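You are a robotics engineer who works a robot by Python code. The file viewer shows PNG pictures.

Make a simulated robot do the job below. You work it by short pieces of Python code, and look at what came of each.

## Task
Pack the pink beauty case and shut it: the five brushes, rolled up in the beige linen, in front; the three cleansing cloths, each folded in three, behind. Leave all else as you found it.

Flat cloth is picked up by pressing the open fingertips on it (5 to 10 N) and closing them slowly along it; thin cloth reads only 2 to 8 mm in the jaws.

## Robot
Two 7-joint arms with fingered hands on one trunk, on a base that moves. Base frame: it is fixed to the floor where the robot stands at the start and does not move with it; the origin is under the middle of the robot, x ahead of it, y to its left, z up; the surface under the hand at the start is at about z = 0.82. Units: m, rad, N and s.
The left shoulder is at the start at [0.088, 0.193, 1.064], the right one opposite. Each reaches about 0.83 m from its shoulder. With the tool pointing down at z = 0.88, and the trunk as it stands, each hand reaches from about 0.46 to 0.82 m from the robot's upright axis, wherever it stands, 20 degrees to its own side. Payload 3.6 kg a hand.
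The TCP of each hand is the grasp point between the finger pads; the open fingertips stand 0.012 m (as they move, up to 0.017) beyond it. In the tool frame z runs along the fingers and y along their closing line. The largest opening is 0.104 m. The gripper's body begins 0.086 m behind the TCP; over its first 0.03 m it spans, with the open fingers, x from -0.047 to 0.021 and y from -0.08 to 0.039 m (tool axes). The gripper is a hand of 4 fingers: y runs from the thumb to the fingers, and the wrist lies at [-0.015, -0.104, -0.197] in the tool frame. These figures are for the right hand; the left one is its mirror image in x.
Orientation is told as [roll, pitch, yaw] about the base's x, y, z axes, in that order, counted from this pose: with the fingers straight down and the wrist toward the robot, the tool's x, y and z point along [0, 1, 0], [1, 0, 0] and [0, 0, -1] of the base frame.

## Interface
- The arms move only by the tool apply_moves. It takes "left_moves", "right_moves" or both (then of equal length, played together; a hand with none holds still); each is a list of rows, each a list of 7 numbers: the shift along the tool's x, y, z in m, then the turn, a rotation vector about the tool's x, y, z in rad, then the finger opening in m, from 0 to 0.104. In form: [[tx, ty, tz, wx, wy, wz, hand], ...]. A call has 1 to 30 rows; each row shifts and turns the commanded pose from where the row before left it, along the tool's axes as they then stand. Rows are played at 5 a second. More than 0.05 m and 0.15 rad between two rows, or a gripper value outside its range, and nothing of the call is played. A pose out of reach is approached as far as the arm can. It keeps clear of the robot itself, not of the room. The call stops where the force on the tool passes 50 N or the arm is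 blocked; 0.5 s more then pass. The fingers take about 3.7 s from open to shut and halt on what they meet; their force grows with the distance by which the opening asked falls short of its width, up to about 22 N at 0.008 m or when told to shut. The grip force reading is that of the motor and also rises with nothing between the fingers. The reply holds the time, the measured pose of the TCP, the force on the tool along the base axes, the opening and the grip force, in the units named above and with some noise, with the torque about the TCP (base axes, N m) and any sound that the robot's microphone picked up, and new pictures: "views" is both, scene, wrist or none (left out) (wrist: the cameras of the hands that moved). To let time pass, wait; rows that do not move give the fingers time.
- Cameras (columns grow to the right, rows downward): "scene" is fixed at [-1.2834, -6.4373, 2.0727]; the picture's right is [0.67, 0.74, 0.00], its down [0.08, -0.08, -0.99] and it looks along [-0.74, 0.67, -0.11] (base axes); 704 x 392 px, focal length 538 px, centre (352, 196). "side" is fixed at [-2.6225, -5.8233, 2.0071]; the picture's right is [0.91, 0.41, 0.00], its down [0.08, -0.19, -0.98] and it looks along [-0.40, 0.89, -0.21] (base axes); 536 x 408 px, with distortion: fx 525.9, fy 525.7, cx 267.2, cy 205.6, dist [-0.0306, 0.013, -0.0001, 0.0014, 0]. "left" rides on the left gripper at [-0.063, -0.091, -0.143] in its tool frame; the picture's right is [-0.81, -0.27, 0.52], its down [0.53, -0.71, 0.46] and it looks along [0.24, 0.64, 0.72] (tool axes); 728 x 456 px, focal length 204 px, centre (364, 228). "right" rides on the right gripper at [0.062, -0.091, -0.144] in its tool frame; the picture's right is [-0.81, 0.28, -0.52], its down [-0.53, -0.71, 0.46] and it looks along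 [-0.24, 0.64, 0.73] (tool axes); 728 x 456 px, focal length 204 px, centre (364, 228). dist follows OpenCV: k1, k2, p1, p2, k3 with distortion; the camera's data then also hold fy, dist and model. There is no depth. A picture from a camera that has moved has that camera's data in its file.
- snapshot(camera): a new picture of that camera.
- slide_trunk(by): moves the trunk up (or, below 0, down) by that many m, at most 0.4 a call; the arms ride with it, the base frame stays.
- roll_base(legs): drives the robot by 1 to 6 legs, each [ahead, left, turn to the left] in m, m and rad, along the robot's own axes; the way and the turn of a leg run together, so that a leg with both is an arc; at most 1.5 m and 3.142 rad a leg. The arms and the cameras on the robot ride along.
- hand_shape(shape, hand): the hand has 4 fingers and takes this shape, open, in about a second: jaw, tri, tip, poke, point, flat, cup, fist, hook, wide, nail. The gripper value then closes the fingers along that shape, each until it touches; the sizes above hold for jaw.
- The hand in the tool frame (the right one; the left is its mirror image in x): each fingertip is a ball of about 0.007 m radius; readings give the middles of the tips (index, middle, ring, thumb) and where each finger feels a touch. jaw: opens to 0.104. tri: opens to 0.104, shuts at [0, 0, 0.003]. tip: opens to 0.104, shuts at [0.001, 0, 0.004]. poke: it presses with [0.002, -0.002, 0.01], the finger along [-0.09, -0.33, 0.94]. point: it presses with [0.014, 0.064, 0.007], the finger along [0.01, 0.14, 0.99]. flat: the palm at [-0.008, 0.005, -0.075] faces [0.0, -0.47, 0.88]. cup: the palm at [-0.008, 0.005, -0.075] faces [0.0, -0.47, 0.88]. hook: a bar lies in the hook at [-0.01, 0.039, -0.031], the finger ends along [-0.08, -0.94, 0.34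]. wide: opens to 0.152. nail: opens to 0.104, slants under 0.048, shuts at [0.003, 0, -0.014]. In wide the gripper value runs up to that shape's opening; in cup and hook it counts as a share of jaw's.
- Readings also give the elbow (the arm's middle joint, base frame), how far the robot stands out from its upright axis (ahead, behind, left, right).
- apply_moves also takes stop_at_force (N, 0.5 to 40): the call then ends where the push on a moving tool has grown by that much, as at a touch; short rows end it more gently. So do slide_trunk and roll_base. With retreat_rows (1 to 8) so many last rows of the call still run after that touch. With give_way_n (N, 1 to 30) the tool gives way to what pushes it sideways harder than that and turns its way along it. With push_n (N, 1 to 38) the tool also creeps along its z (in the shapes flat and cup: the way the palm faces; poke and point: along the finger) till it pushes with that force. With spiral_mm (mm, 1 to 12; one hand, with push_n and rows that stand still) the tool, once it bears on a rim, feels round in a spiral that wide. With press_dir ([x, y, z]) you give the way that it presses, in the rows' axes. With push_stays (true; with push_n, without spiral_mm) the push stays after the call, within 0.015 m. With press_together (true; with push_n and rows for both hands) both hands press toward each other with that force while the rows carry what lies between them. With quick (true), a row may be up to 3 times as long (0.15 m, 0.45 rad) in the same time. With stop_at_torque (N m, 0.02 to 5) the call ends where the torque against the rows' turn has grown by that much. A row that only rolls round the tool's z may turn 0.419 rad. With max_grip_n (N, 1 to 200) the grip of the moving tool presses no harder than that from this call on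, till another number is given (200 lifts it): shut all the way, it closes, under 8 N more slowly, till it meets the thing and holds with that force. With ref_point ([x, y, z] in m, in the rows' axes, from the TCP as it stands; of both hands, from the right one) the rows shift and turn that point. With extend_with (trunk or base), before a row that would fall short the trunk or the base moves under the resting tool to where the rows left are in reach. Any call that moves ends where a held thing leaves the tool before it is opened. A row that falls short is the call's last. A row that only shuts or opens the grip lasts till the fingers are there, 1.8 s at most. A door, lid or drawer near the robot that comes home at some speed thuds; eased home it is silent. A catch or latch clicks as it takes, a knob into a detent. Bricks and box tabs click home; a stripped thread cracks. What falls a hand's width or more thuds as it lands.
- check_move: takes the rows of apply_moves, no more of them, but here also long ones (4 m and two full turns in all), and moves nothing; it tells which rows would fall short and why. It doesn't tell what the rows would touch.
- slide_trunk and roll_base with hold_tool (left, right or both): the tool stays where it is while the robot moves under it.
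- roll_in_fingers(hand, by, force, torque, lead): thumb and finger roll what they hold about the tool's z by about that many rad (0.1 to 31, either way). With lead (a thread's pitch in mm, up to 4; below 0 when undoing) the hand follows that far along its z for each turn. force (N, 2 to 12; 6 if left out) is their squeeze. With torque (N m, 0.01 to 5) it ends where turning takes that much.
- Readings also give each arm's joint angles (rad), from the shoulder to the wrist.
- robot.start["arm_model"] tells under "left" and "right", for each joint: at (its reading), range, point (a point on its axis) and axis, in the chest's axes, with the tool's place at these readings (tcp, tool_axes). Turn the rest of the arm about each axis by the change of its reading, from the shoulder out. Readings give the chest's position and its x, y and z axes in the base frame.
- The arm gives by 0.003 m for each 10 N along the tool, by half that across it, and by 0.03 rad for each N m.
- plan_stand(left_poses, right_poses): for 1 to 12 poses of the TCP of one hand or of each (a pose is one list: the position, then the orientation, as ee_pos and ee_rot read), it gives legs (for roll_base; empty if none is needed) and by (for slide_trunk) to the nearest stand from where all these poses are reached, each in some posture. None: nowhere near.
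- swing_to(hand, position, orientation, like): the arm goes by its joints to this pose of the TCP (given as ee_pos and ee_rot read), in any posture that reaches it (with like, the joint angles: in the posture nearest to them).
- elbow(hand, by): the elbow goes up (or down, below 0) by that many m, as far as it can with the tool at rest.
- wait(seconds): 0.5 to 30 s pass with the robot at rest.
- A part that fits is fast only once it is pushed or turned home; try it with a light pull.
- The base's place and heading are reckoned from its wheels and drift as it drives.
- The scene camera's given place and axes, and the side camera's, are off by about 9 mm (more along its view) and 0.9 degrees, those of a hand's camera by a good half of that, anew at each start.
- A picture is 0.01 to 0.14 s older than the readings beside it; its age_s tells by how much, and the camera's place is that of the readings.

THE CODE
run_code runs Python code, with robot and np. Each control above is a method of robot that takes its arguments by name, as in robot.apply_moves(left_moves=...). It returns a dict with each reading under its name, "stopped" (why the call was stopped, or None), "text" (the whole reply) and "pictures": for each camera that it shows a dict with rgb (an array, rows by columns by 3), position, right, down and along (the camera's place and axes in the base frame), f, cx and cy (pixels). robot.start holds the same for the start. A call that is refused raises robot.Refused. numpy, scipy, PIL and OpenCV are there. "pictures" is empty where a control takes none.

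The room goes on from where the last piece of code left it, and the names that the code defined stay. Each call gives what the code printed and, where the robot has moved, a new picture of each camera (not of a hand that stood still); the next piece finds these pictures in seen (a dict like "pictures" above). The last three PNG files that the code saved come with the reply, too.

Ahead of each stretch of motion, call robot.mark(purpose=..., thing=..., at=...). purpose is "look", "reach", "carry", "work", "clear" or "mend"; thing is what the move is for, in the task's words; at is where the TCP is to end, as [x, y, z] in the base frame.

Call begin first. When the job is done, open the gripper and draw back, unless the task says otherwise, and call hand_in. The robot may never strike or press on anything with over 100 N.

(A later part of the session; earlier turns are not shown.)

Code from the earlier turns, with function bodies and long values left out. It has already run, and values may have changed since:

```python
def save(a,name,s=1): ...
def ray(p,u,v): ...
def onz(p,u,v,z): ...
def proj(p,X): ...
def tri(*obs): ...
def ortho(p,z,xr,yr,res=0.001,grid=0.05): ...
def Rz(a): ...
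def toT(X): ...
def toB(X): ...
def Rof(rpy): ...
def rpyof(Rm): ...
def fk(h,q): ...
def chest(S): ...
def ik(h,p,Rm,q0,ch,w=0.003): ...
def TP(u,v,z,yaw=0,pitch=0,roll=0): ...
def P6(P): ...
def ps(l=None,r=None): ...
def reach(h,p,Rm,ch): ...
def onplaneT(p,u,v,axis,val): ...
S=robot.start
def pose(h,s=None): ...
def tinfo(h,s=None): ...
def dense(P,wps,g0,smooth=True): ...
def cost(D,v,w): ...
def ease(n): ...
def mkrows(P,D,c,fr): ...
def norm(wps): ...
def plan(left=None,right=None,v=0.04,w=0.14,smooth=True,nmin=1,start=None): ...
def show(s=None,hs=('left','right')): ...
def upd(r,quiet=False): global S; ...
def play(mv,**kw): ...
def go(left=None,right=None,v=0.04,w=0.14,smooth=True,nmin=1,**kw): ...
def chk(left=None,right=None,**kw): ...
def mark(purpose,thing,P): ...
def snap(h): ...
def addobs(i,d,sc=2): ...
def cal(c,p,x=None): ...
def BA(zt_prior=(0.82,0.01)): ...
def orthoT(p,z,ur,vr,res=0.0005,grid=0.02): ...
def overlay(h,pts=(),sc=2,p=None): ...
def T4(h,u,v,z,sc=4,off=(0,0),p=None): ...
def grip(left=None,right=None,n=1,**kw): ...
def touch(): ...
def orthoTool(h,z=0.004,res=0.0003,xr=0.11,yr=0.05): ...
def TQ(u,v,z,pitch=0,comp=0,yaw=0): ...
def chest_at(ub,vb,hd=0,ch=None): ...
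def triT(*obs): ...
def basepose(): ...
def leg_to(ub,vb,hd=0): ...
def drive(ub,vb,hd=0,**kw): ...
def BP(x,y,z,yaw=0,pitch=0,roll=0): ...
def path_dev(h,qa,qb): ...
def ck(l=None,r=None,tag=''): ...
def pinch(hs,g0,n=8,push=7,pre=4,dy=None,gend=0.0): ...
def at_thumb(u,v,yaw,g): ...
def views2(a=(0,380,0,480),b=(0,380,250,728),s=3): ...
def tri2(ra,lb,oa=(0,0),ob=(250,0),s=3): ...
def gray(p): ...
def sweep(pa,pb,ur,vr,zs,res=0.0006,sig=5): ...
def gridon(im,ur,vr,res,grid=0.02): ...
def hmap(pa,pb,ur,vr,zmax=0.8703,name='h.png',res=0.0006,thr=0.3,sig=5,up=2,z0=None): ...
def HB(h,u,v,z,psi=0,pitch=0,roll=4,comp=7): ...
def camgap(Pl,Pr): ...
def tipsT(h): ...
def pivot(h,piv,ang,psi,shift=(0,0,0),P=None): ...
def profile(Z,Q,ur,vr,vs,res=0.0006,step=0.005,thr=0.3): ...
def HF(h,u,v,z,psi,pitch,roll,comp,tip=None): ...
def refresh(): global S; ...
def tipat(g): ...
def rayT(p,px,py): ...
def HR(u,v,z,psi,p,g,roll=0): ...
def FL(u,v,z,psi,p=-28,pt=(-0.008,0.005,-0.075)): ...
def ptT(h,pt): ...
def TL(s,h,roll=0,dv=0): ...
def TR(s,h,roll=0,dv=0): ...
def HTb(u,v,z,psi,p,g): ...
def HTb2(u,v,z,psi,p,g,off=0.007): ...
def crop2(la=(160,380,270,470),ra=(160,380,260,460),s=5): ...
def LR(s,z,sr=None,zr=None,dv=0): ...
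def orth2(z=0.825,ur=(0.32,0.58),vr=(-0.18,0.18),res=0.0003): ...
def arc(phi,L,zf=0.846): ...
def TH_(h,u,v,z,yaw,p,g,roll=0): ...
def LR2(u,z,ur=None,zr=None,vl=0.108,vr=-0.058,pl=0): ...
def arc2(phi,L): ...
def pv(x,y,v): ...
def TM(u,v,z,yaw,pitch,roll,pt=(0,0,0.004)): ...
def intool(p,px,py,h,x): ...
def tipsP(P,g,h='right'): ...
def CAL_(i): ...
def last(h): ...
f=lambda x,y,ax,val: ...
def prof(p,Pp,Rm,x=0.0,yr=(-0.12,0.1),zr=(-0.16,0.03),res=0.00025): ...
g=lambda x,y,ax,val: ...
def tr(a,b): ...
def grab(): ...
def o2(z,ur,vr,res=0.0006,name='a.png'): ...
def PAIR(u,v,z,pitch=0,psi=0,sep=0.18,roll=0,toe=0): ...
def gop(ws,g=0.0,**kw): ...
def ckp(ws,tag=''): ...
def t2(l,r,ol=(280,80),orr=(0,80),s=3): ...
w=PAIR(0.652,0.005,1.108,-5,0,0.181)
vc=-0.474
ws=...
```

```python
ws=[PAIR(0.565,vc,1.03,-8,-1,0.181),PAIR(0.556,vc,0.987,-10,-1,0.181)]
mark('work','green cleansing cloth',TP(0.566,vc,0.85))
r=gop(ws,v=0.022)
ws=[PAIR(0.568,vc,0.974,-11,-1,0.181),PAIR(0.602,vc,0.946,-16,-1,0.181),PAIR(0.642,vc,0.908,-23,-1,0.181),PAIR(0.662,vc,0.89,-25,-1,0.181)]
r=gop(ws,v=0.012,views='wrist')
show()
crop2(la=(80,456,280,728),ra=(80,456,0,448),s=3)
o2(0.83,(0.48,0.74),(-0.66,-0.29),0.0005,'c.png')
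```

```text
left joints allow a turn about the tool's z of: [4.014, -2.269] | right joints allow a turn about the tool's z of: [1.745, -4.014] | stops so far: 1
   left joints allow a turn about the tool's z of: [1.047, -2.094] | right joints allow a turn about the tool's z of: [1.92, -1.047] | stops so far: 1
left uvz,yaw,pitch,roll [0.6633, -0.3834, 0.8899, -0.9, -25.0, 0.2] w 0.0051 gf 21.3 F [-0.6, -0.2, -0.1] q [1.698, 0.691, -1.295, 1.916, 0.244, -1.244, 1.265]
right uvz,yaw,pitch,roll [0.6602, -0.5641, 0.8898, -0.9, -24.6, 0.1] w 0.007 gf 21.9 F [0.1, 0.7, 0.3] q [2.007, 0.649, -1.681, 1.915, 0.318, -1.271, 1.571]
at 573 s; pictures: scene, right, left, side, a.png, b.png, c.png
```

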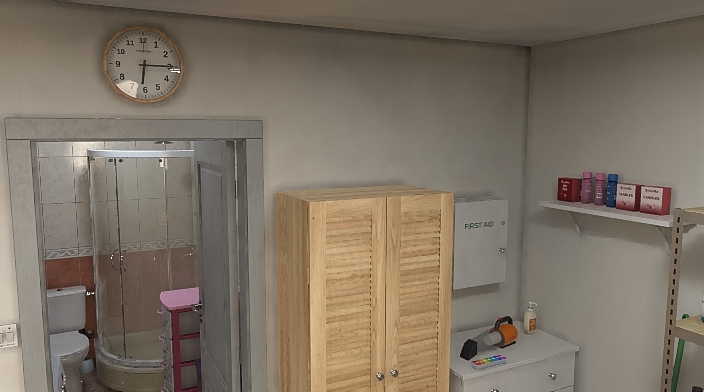

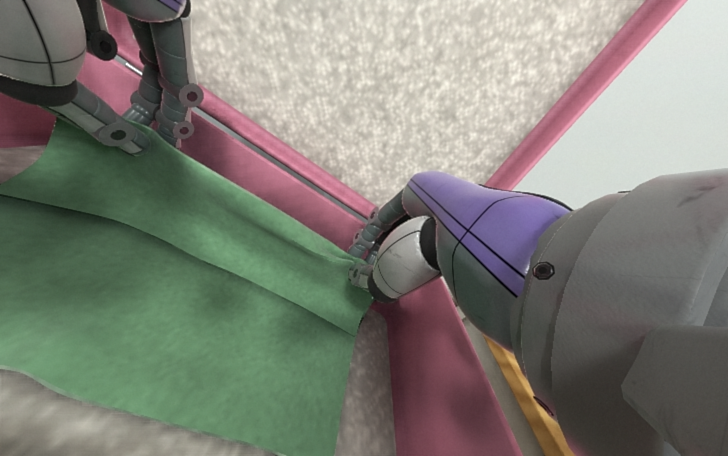

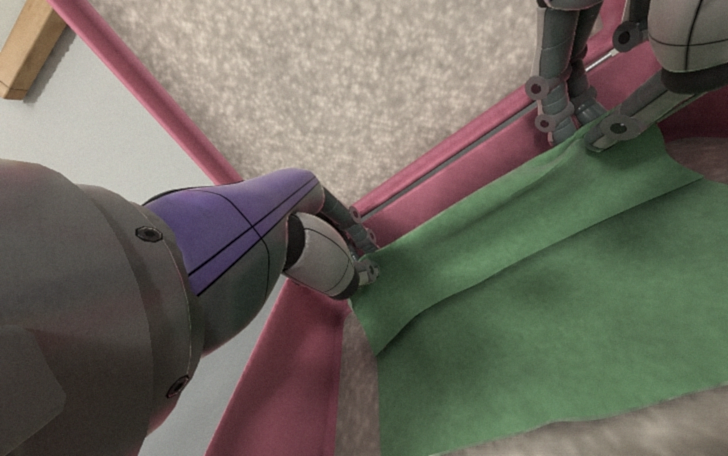

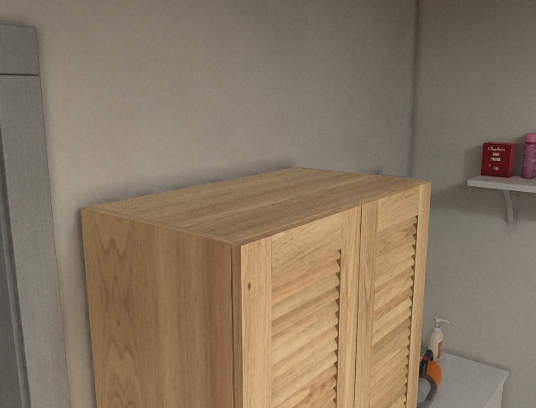

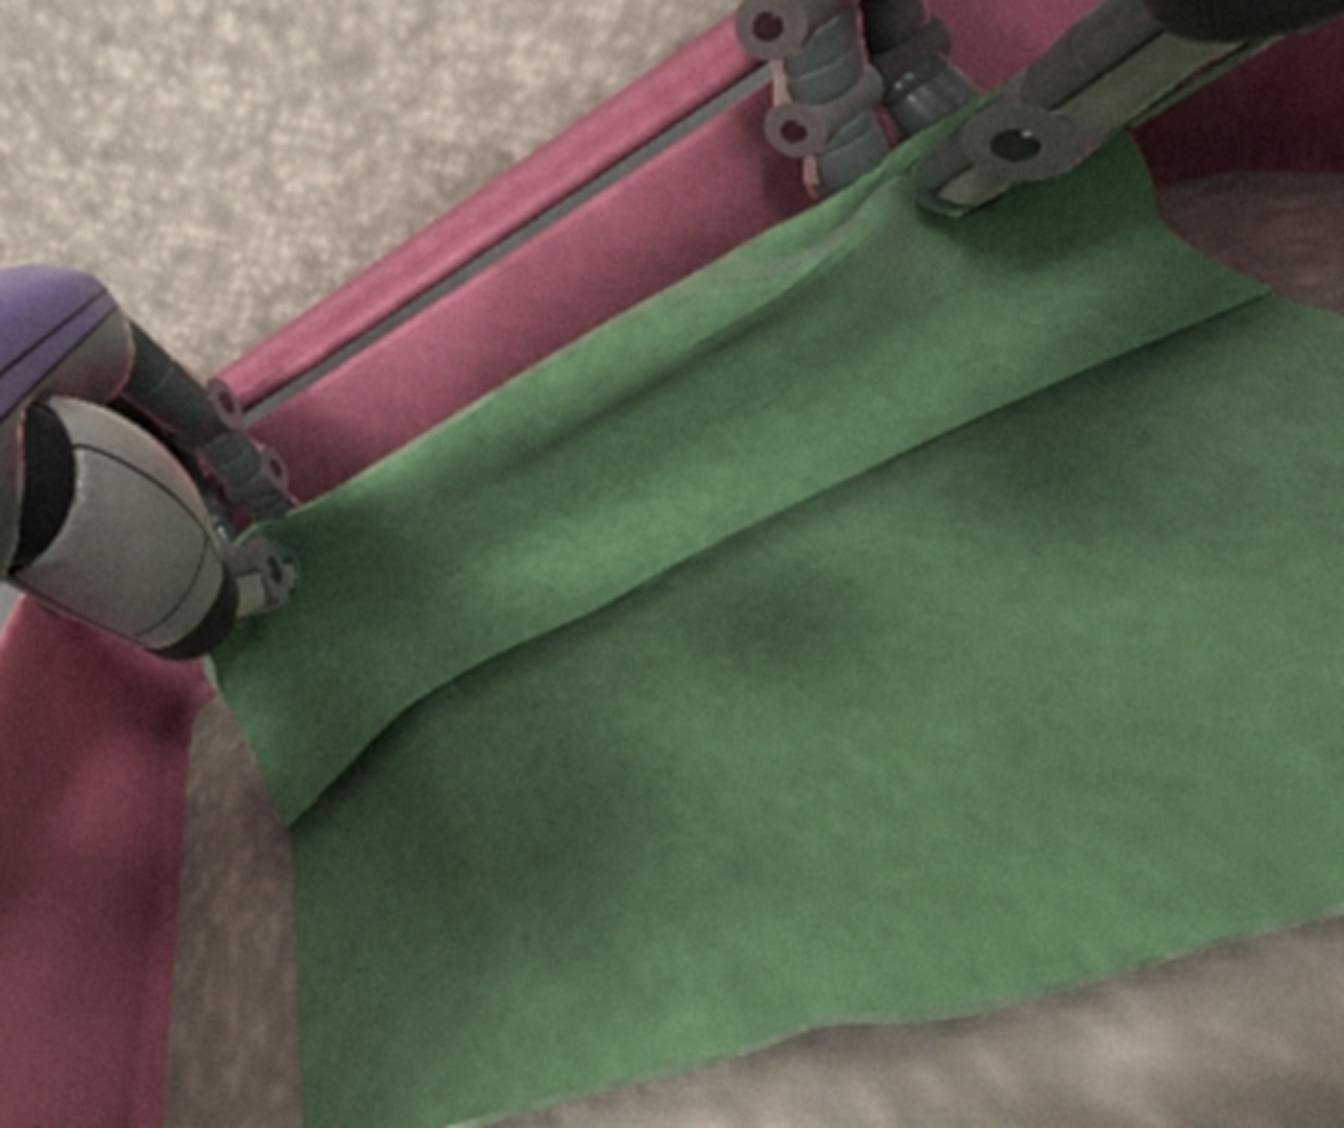

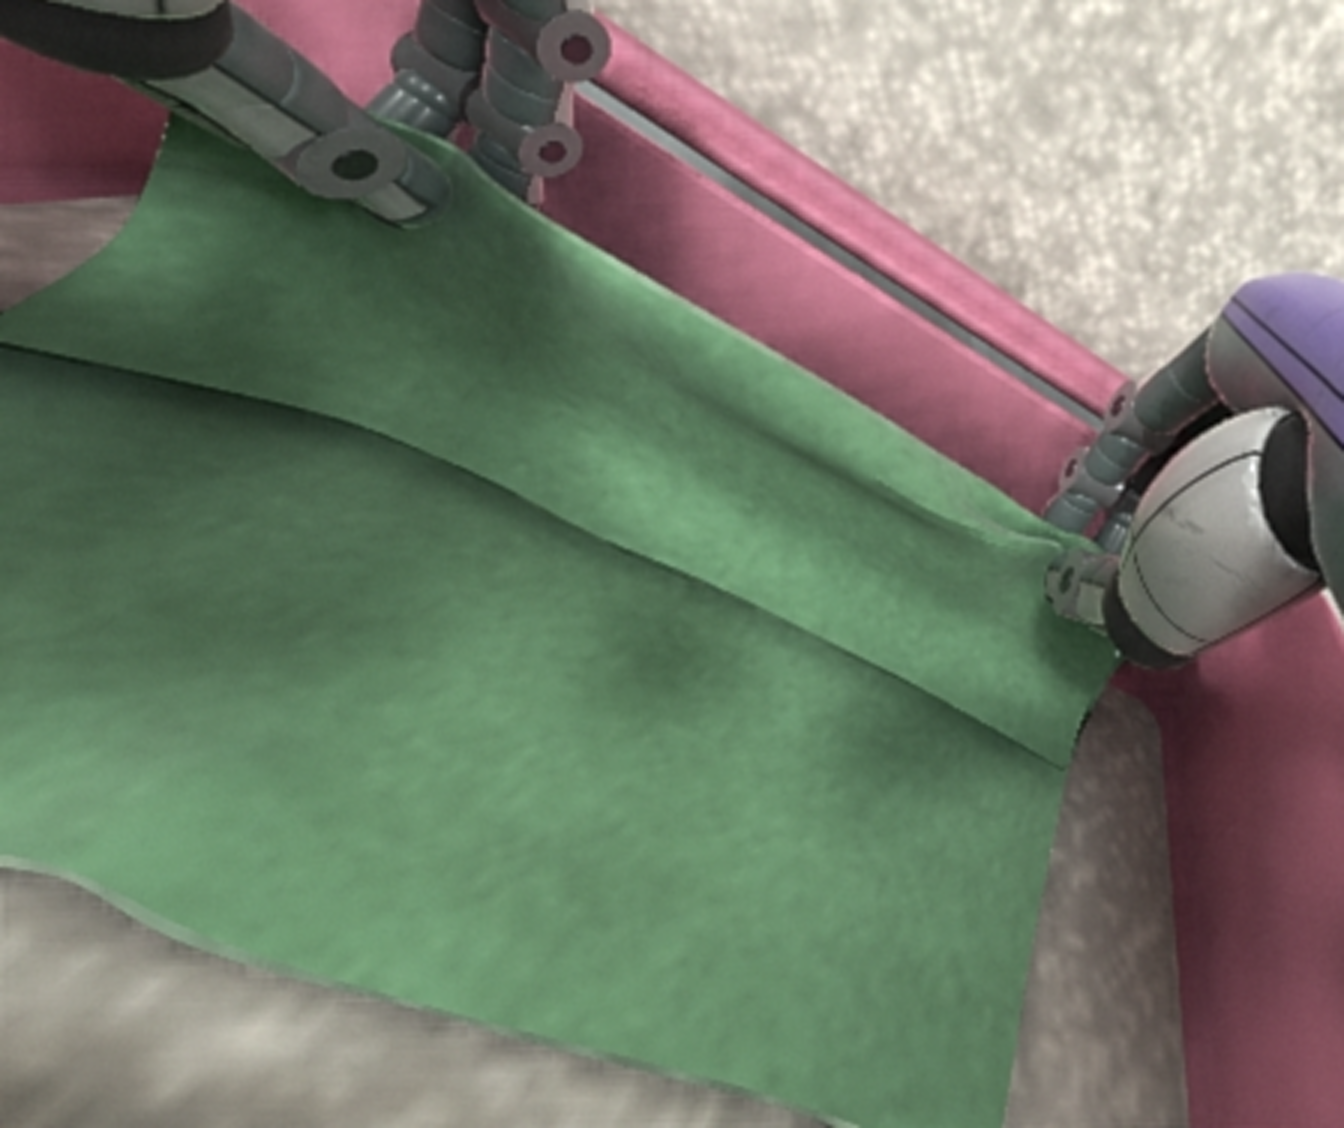

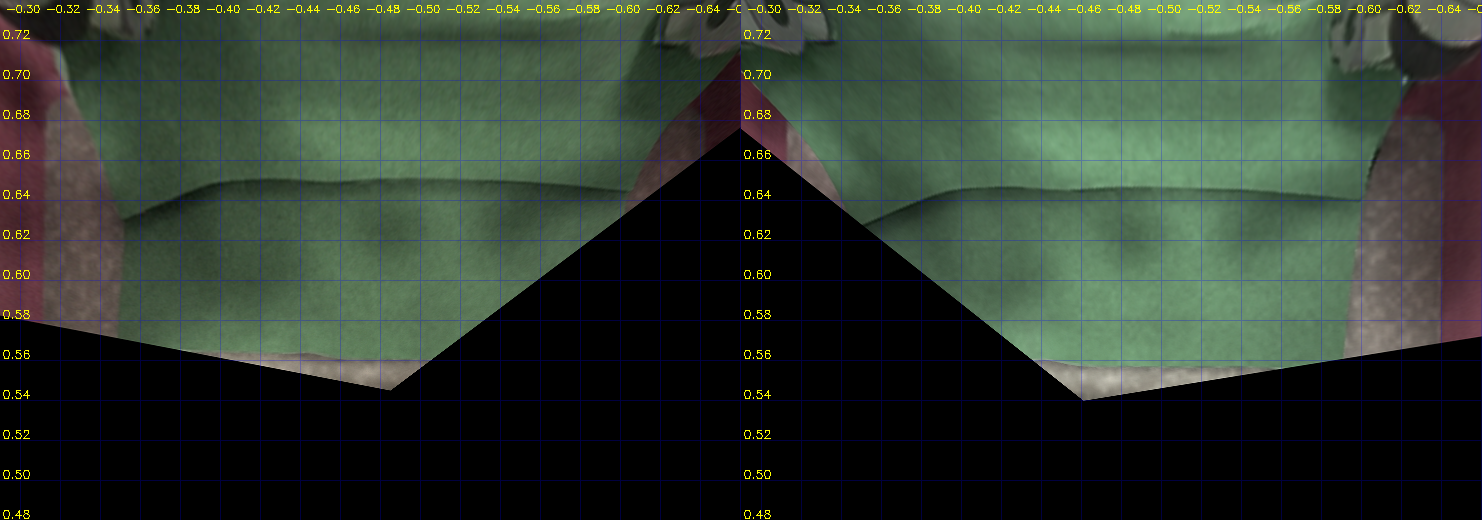

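```python
ws=[PAIR(0.648,vc,0.901,-25,-1,0.181),PAIR(0.622,vc,0.898,-23,-1,0.181),PAIR(0.602,vc,0.887,-21,-1,0.181)]
r=gop(ws,v=0.01,views='wrist')
show()
crop2(la=(80,456,280,728),ra=(80,456,0,448),s=3)
o2(0.83,(0.48,0.74),(-0.66,-0.29),0.0005,'c.png')
```

```text
left joints allow a turn about the tool's z of: [4.189, -1.745] | right joints allow a turn about the tool's z of: [1.571, -1.222] | stops so far: 1
left uvz,yaw,pitch,roll [0.6035, -0.3831, 0.8877, -1.3, -21.0, -0.1] w 0.0051 gf 22.4 F [-0.6, -0.8, -0.3] q [1.682, 0.766, -1.295, 2.129, 0.305, -1.386, 1.299]
right uvz,yaw,pitch,roll [0.6005, -0.5645, 0.8869, -1.3, -21.5, 0.2] w 0.007 gf 22.6 F [0.4, 1.3, 0.3] q [2.009, 0.702, -1.686, 2.126, 0.356, -1.424, 1.62]
at 575 s; pictures: scene, right, left, side, a.png, b.png, c.png
```

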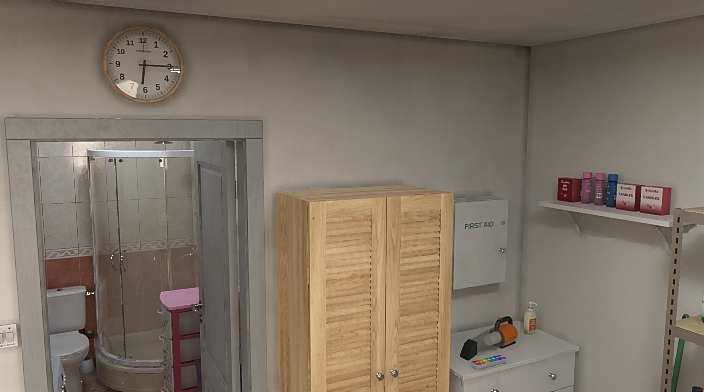

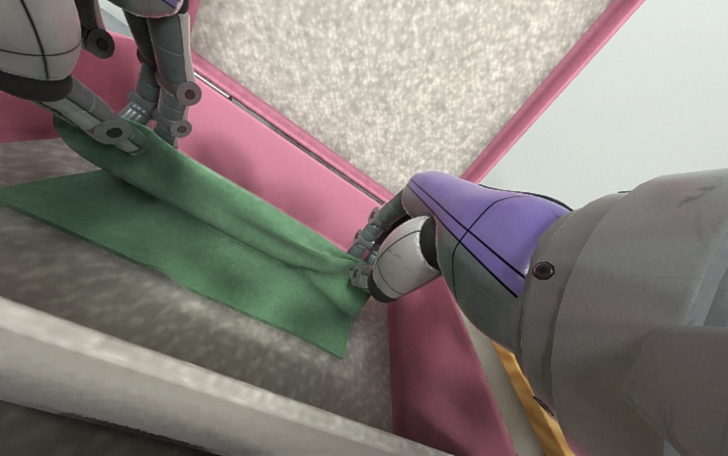

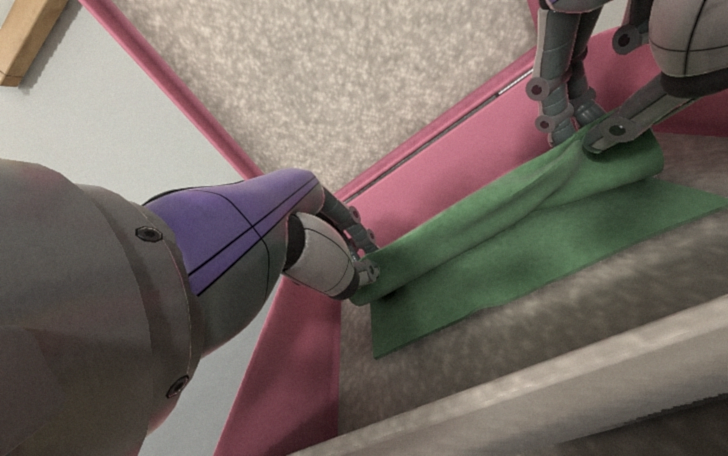

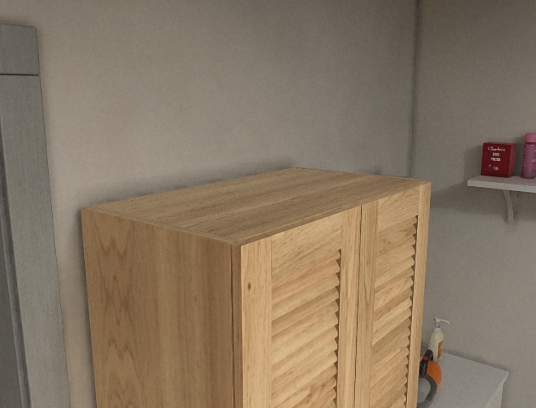

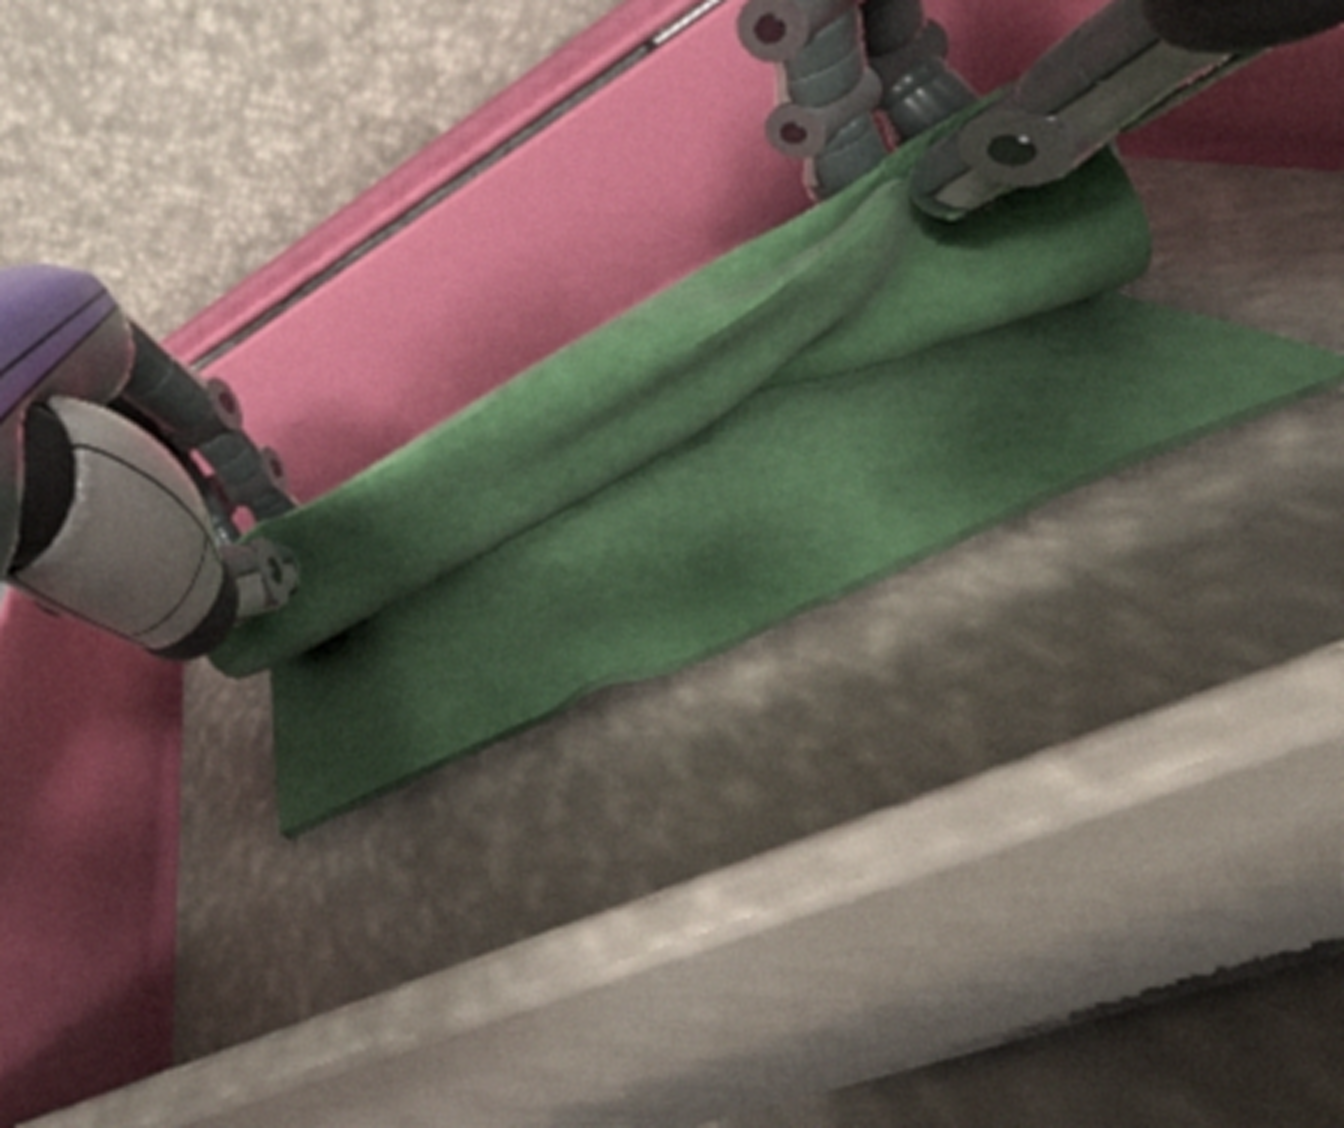

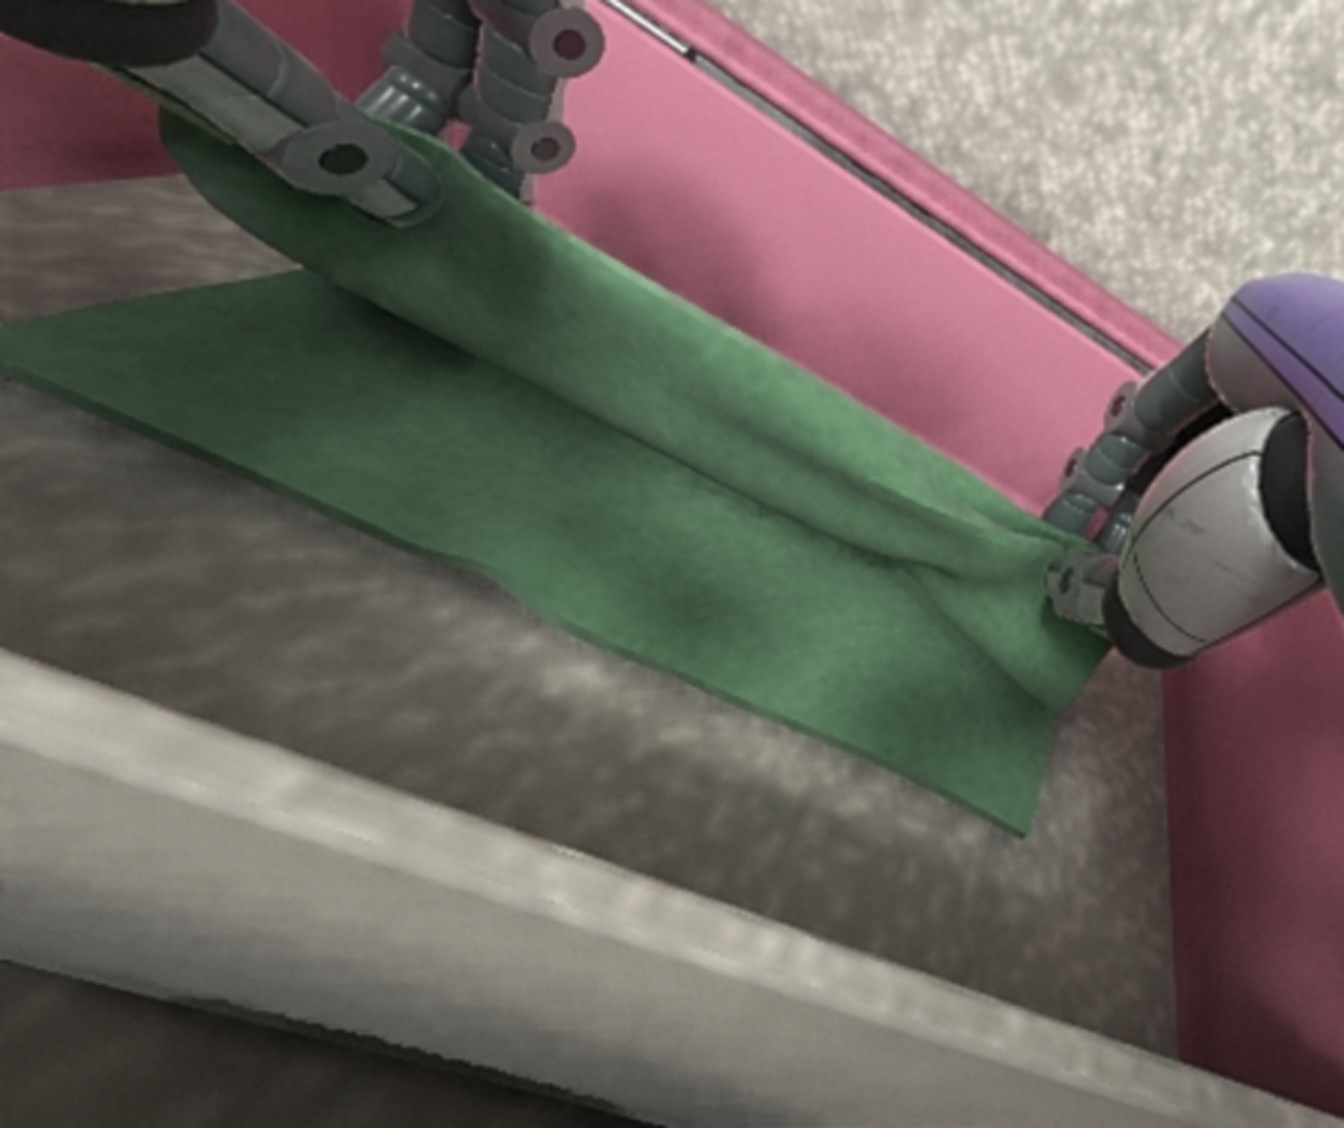

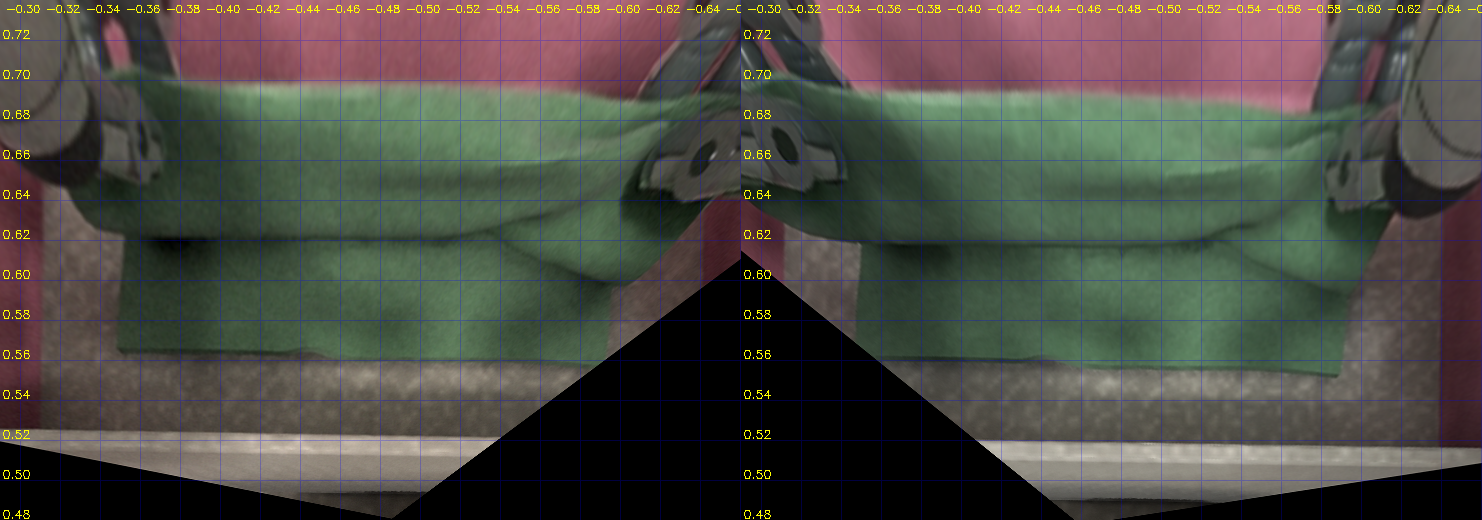

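```python
ws=[PAIR(0.584,vc,0.872,-19,-1.3,0.181),PAIR(0.571,vc,0.853,-17,-1.3,0.181)]
r=gop(ws,v=0.008,stop_at_force=4,views='wrist')
show()
crop2(la=(80,456,280,728),ra=(80,456,0,448),s=3)
o2(0.83,(0.48,0.74),(-0.66,-0.29),0.0005,'c.png')
```

```text
left joints allow a turn about the tool's z of: [4.189, -0.698] | right joints allow a turn about the tool's z of: [1.396, -1.222] | stops so far: 1
left uvz,yaw,pitch,roll [0.5732, -0.3839, 0.8528, -1.1, -17.0, -0.1] w 0.0051 gf 22.1 F [-0.6, -0.3, -0.1] q [1.607, 0.778, -1.316, 2.176, 0.288, -1.415, 1.328]
right uvz,yaw,pitch,roll [0.5687, -0.5649, 0.8531, -1.6, -17.0, -0.1] w 0.007 gf 22.4 F [0.6, 0.6, 0.2] q [1.955, 0.705, -1.717, 2.175, 0.36, -1.464, 1.658]
at 578 s; pictures: scene, right, left, side, a.png, b.png, c.png
```

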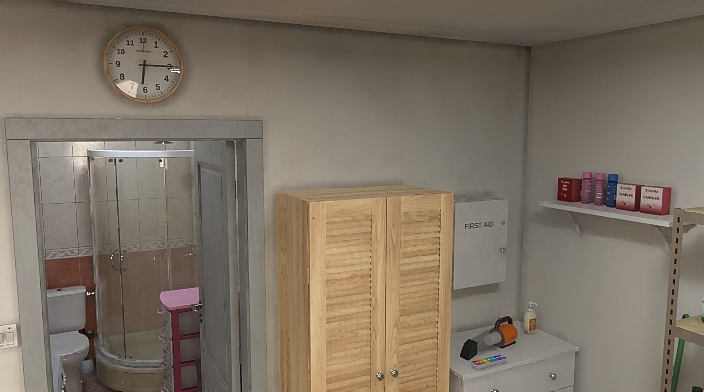

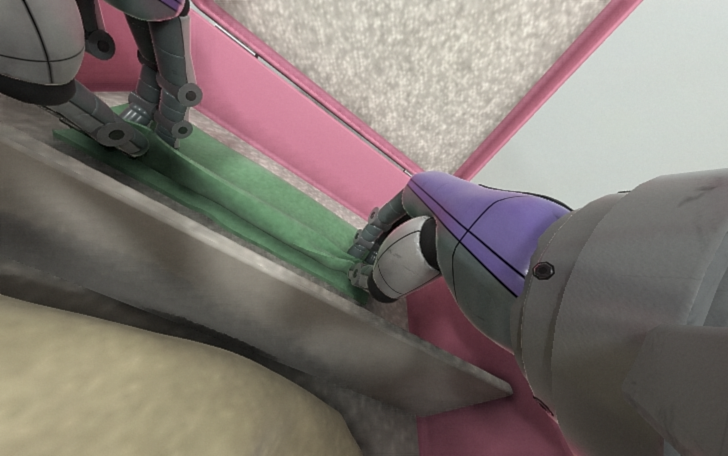

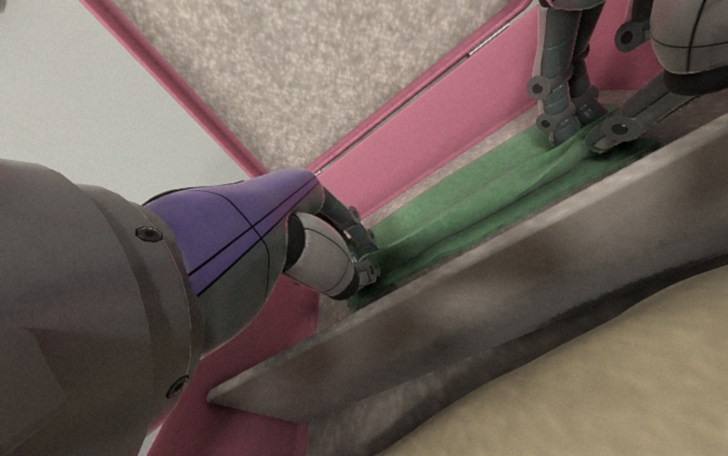

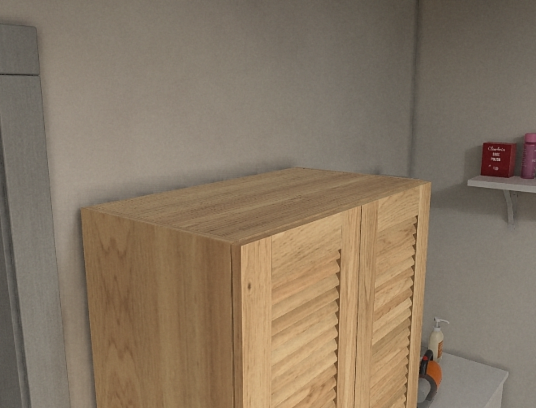

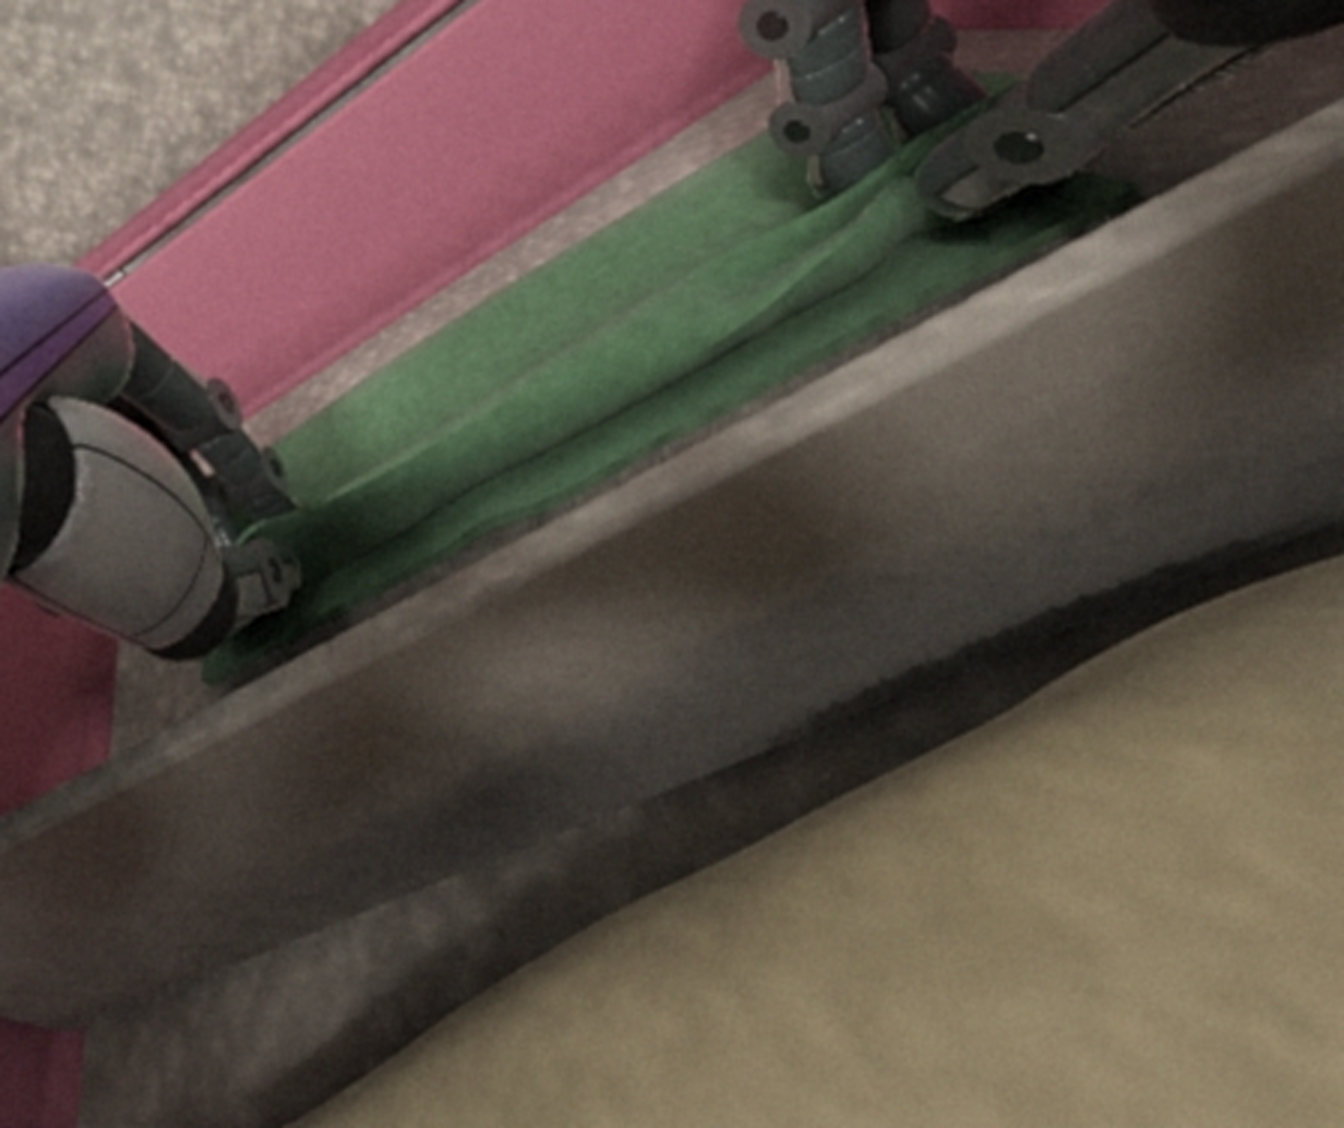

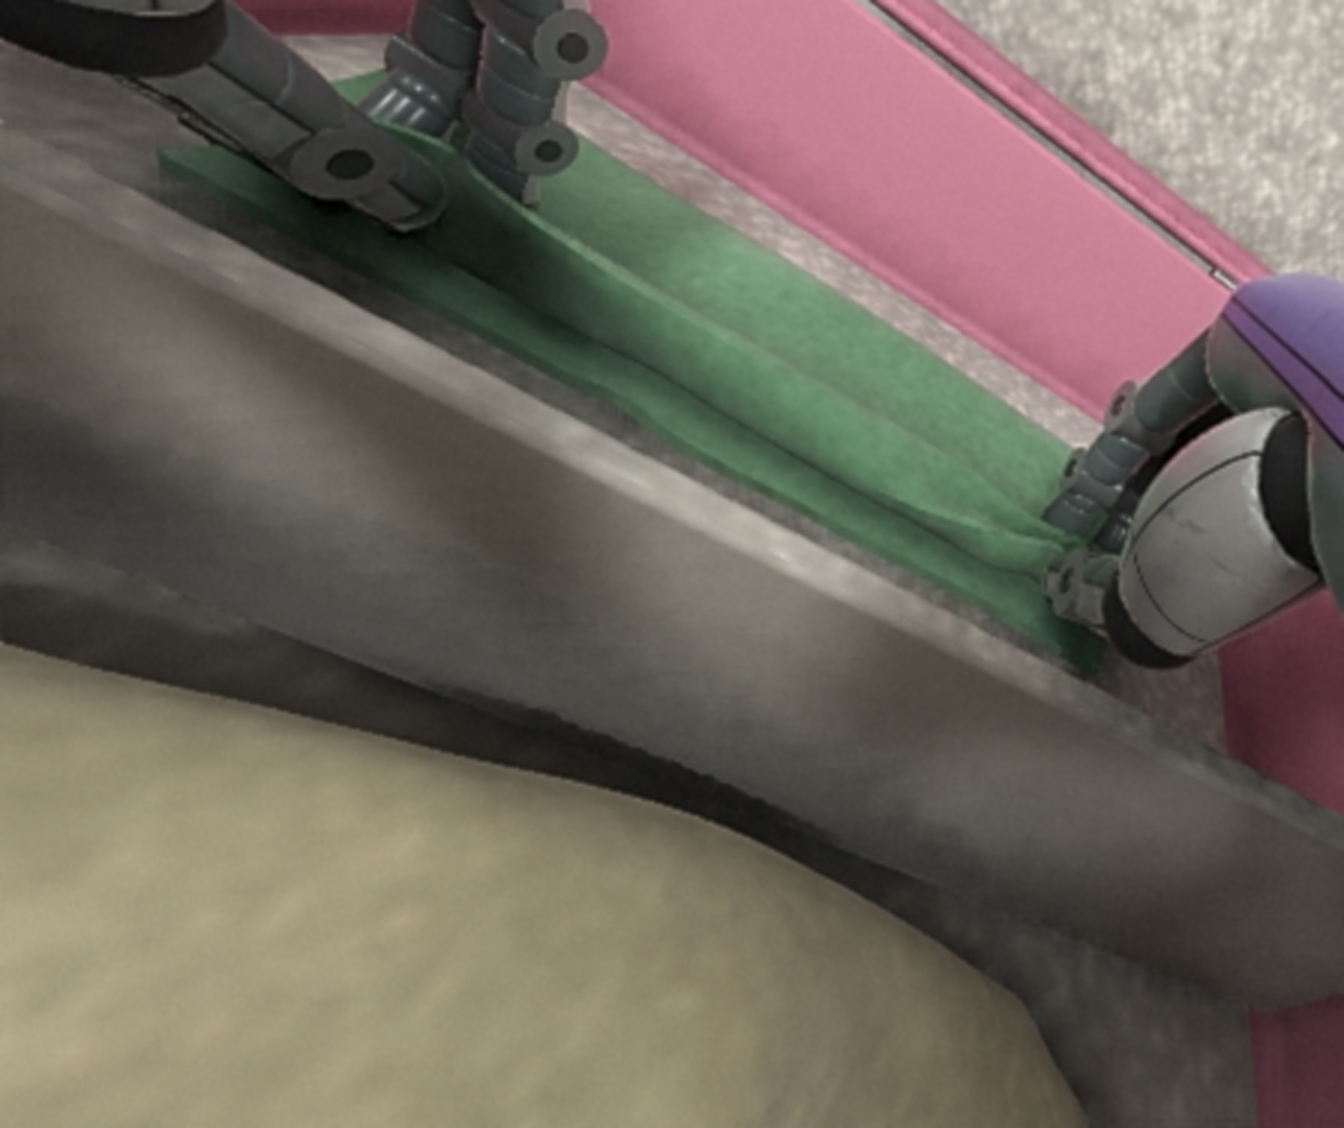

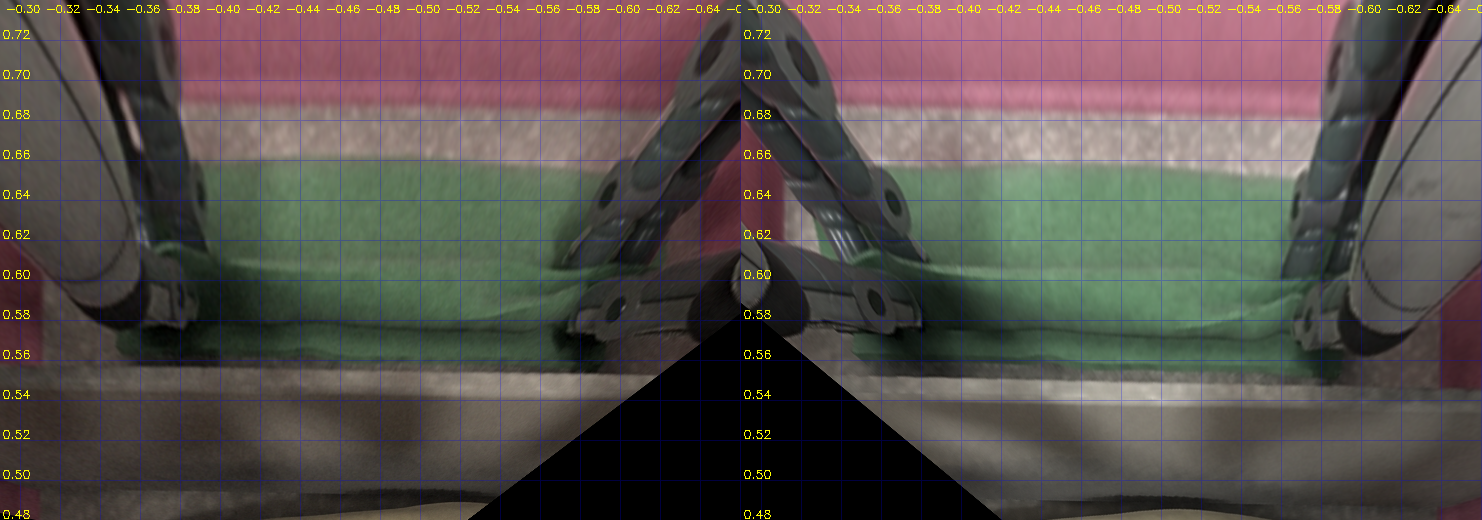

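```python
mark('clear','green cleansing cloth',TP(0.57,vc,0.98))
r=gop([PAIR(0.571,vc,0.854,-15,-1.3,0.181)],g=0.032,nmin=4)
r=gop([PAIR(0.569,vc,0.88,-12,-1.3,0.181),PAIR(0.58,vc,0.93,-6,-1,0.185),PAIR(0.60,vc,0.985,0,0,0.19)],g=[0.035,0.04,0.045],v=0.02,views='wrist')
show()
crop2(la=(80,456,280,728),ra=(80,456,0,448),s=3)
o2(0.838,(0.48,0.74),(-0.66,-0.29),0.0005,'c.png')
```

```text
left joints allow a turn about the tool's z of: [4.189, -1.571] | right joints allow a turn about the tool's z of: [1.571, -1.047] | stops so far: 1
   left joints allow a turn about the tool's z of: [2.443, -2.269] | right joints allow a turn about the tool's z of: [2.269, -2.443] | stops so far: 1
left uvz,yaw,pitch,roll [0.5998, -0.3791, 0.9843, -0.1, 0.3, 0.2] w 0.0433 gf 0.0 F [-0.7, 0.5, 0.1] q [1.974, 0.642, -1.121, 1.878, 0.96, -1.662, 1.047]
right uvz,yaw,pitch,roll [0.6, -0.5687, 0.9852, -0.2, 0.0, 0.0] w 0.0445 gf 0.1 F [0.2, 0.1, 0.3] q [2.257, 0.654, -1.48, 1.874, 1.103, -1.484, 1.234]
at 582 s; pictures: scene, right, left, side, a.png, b.png, c.png
```

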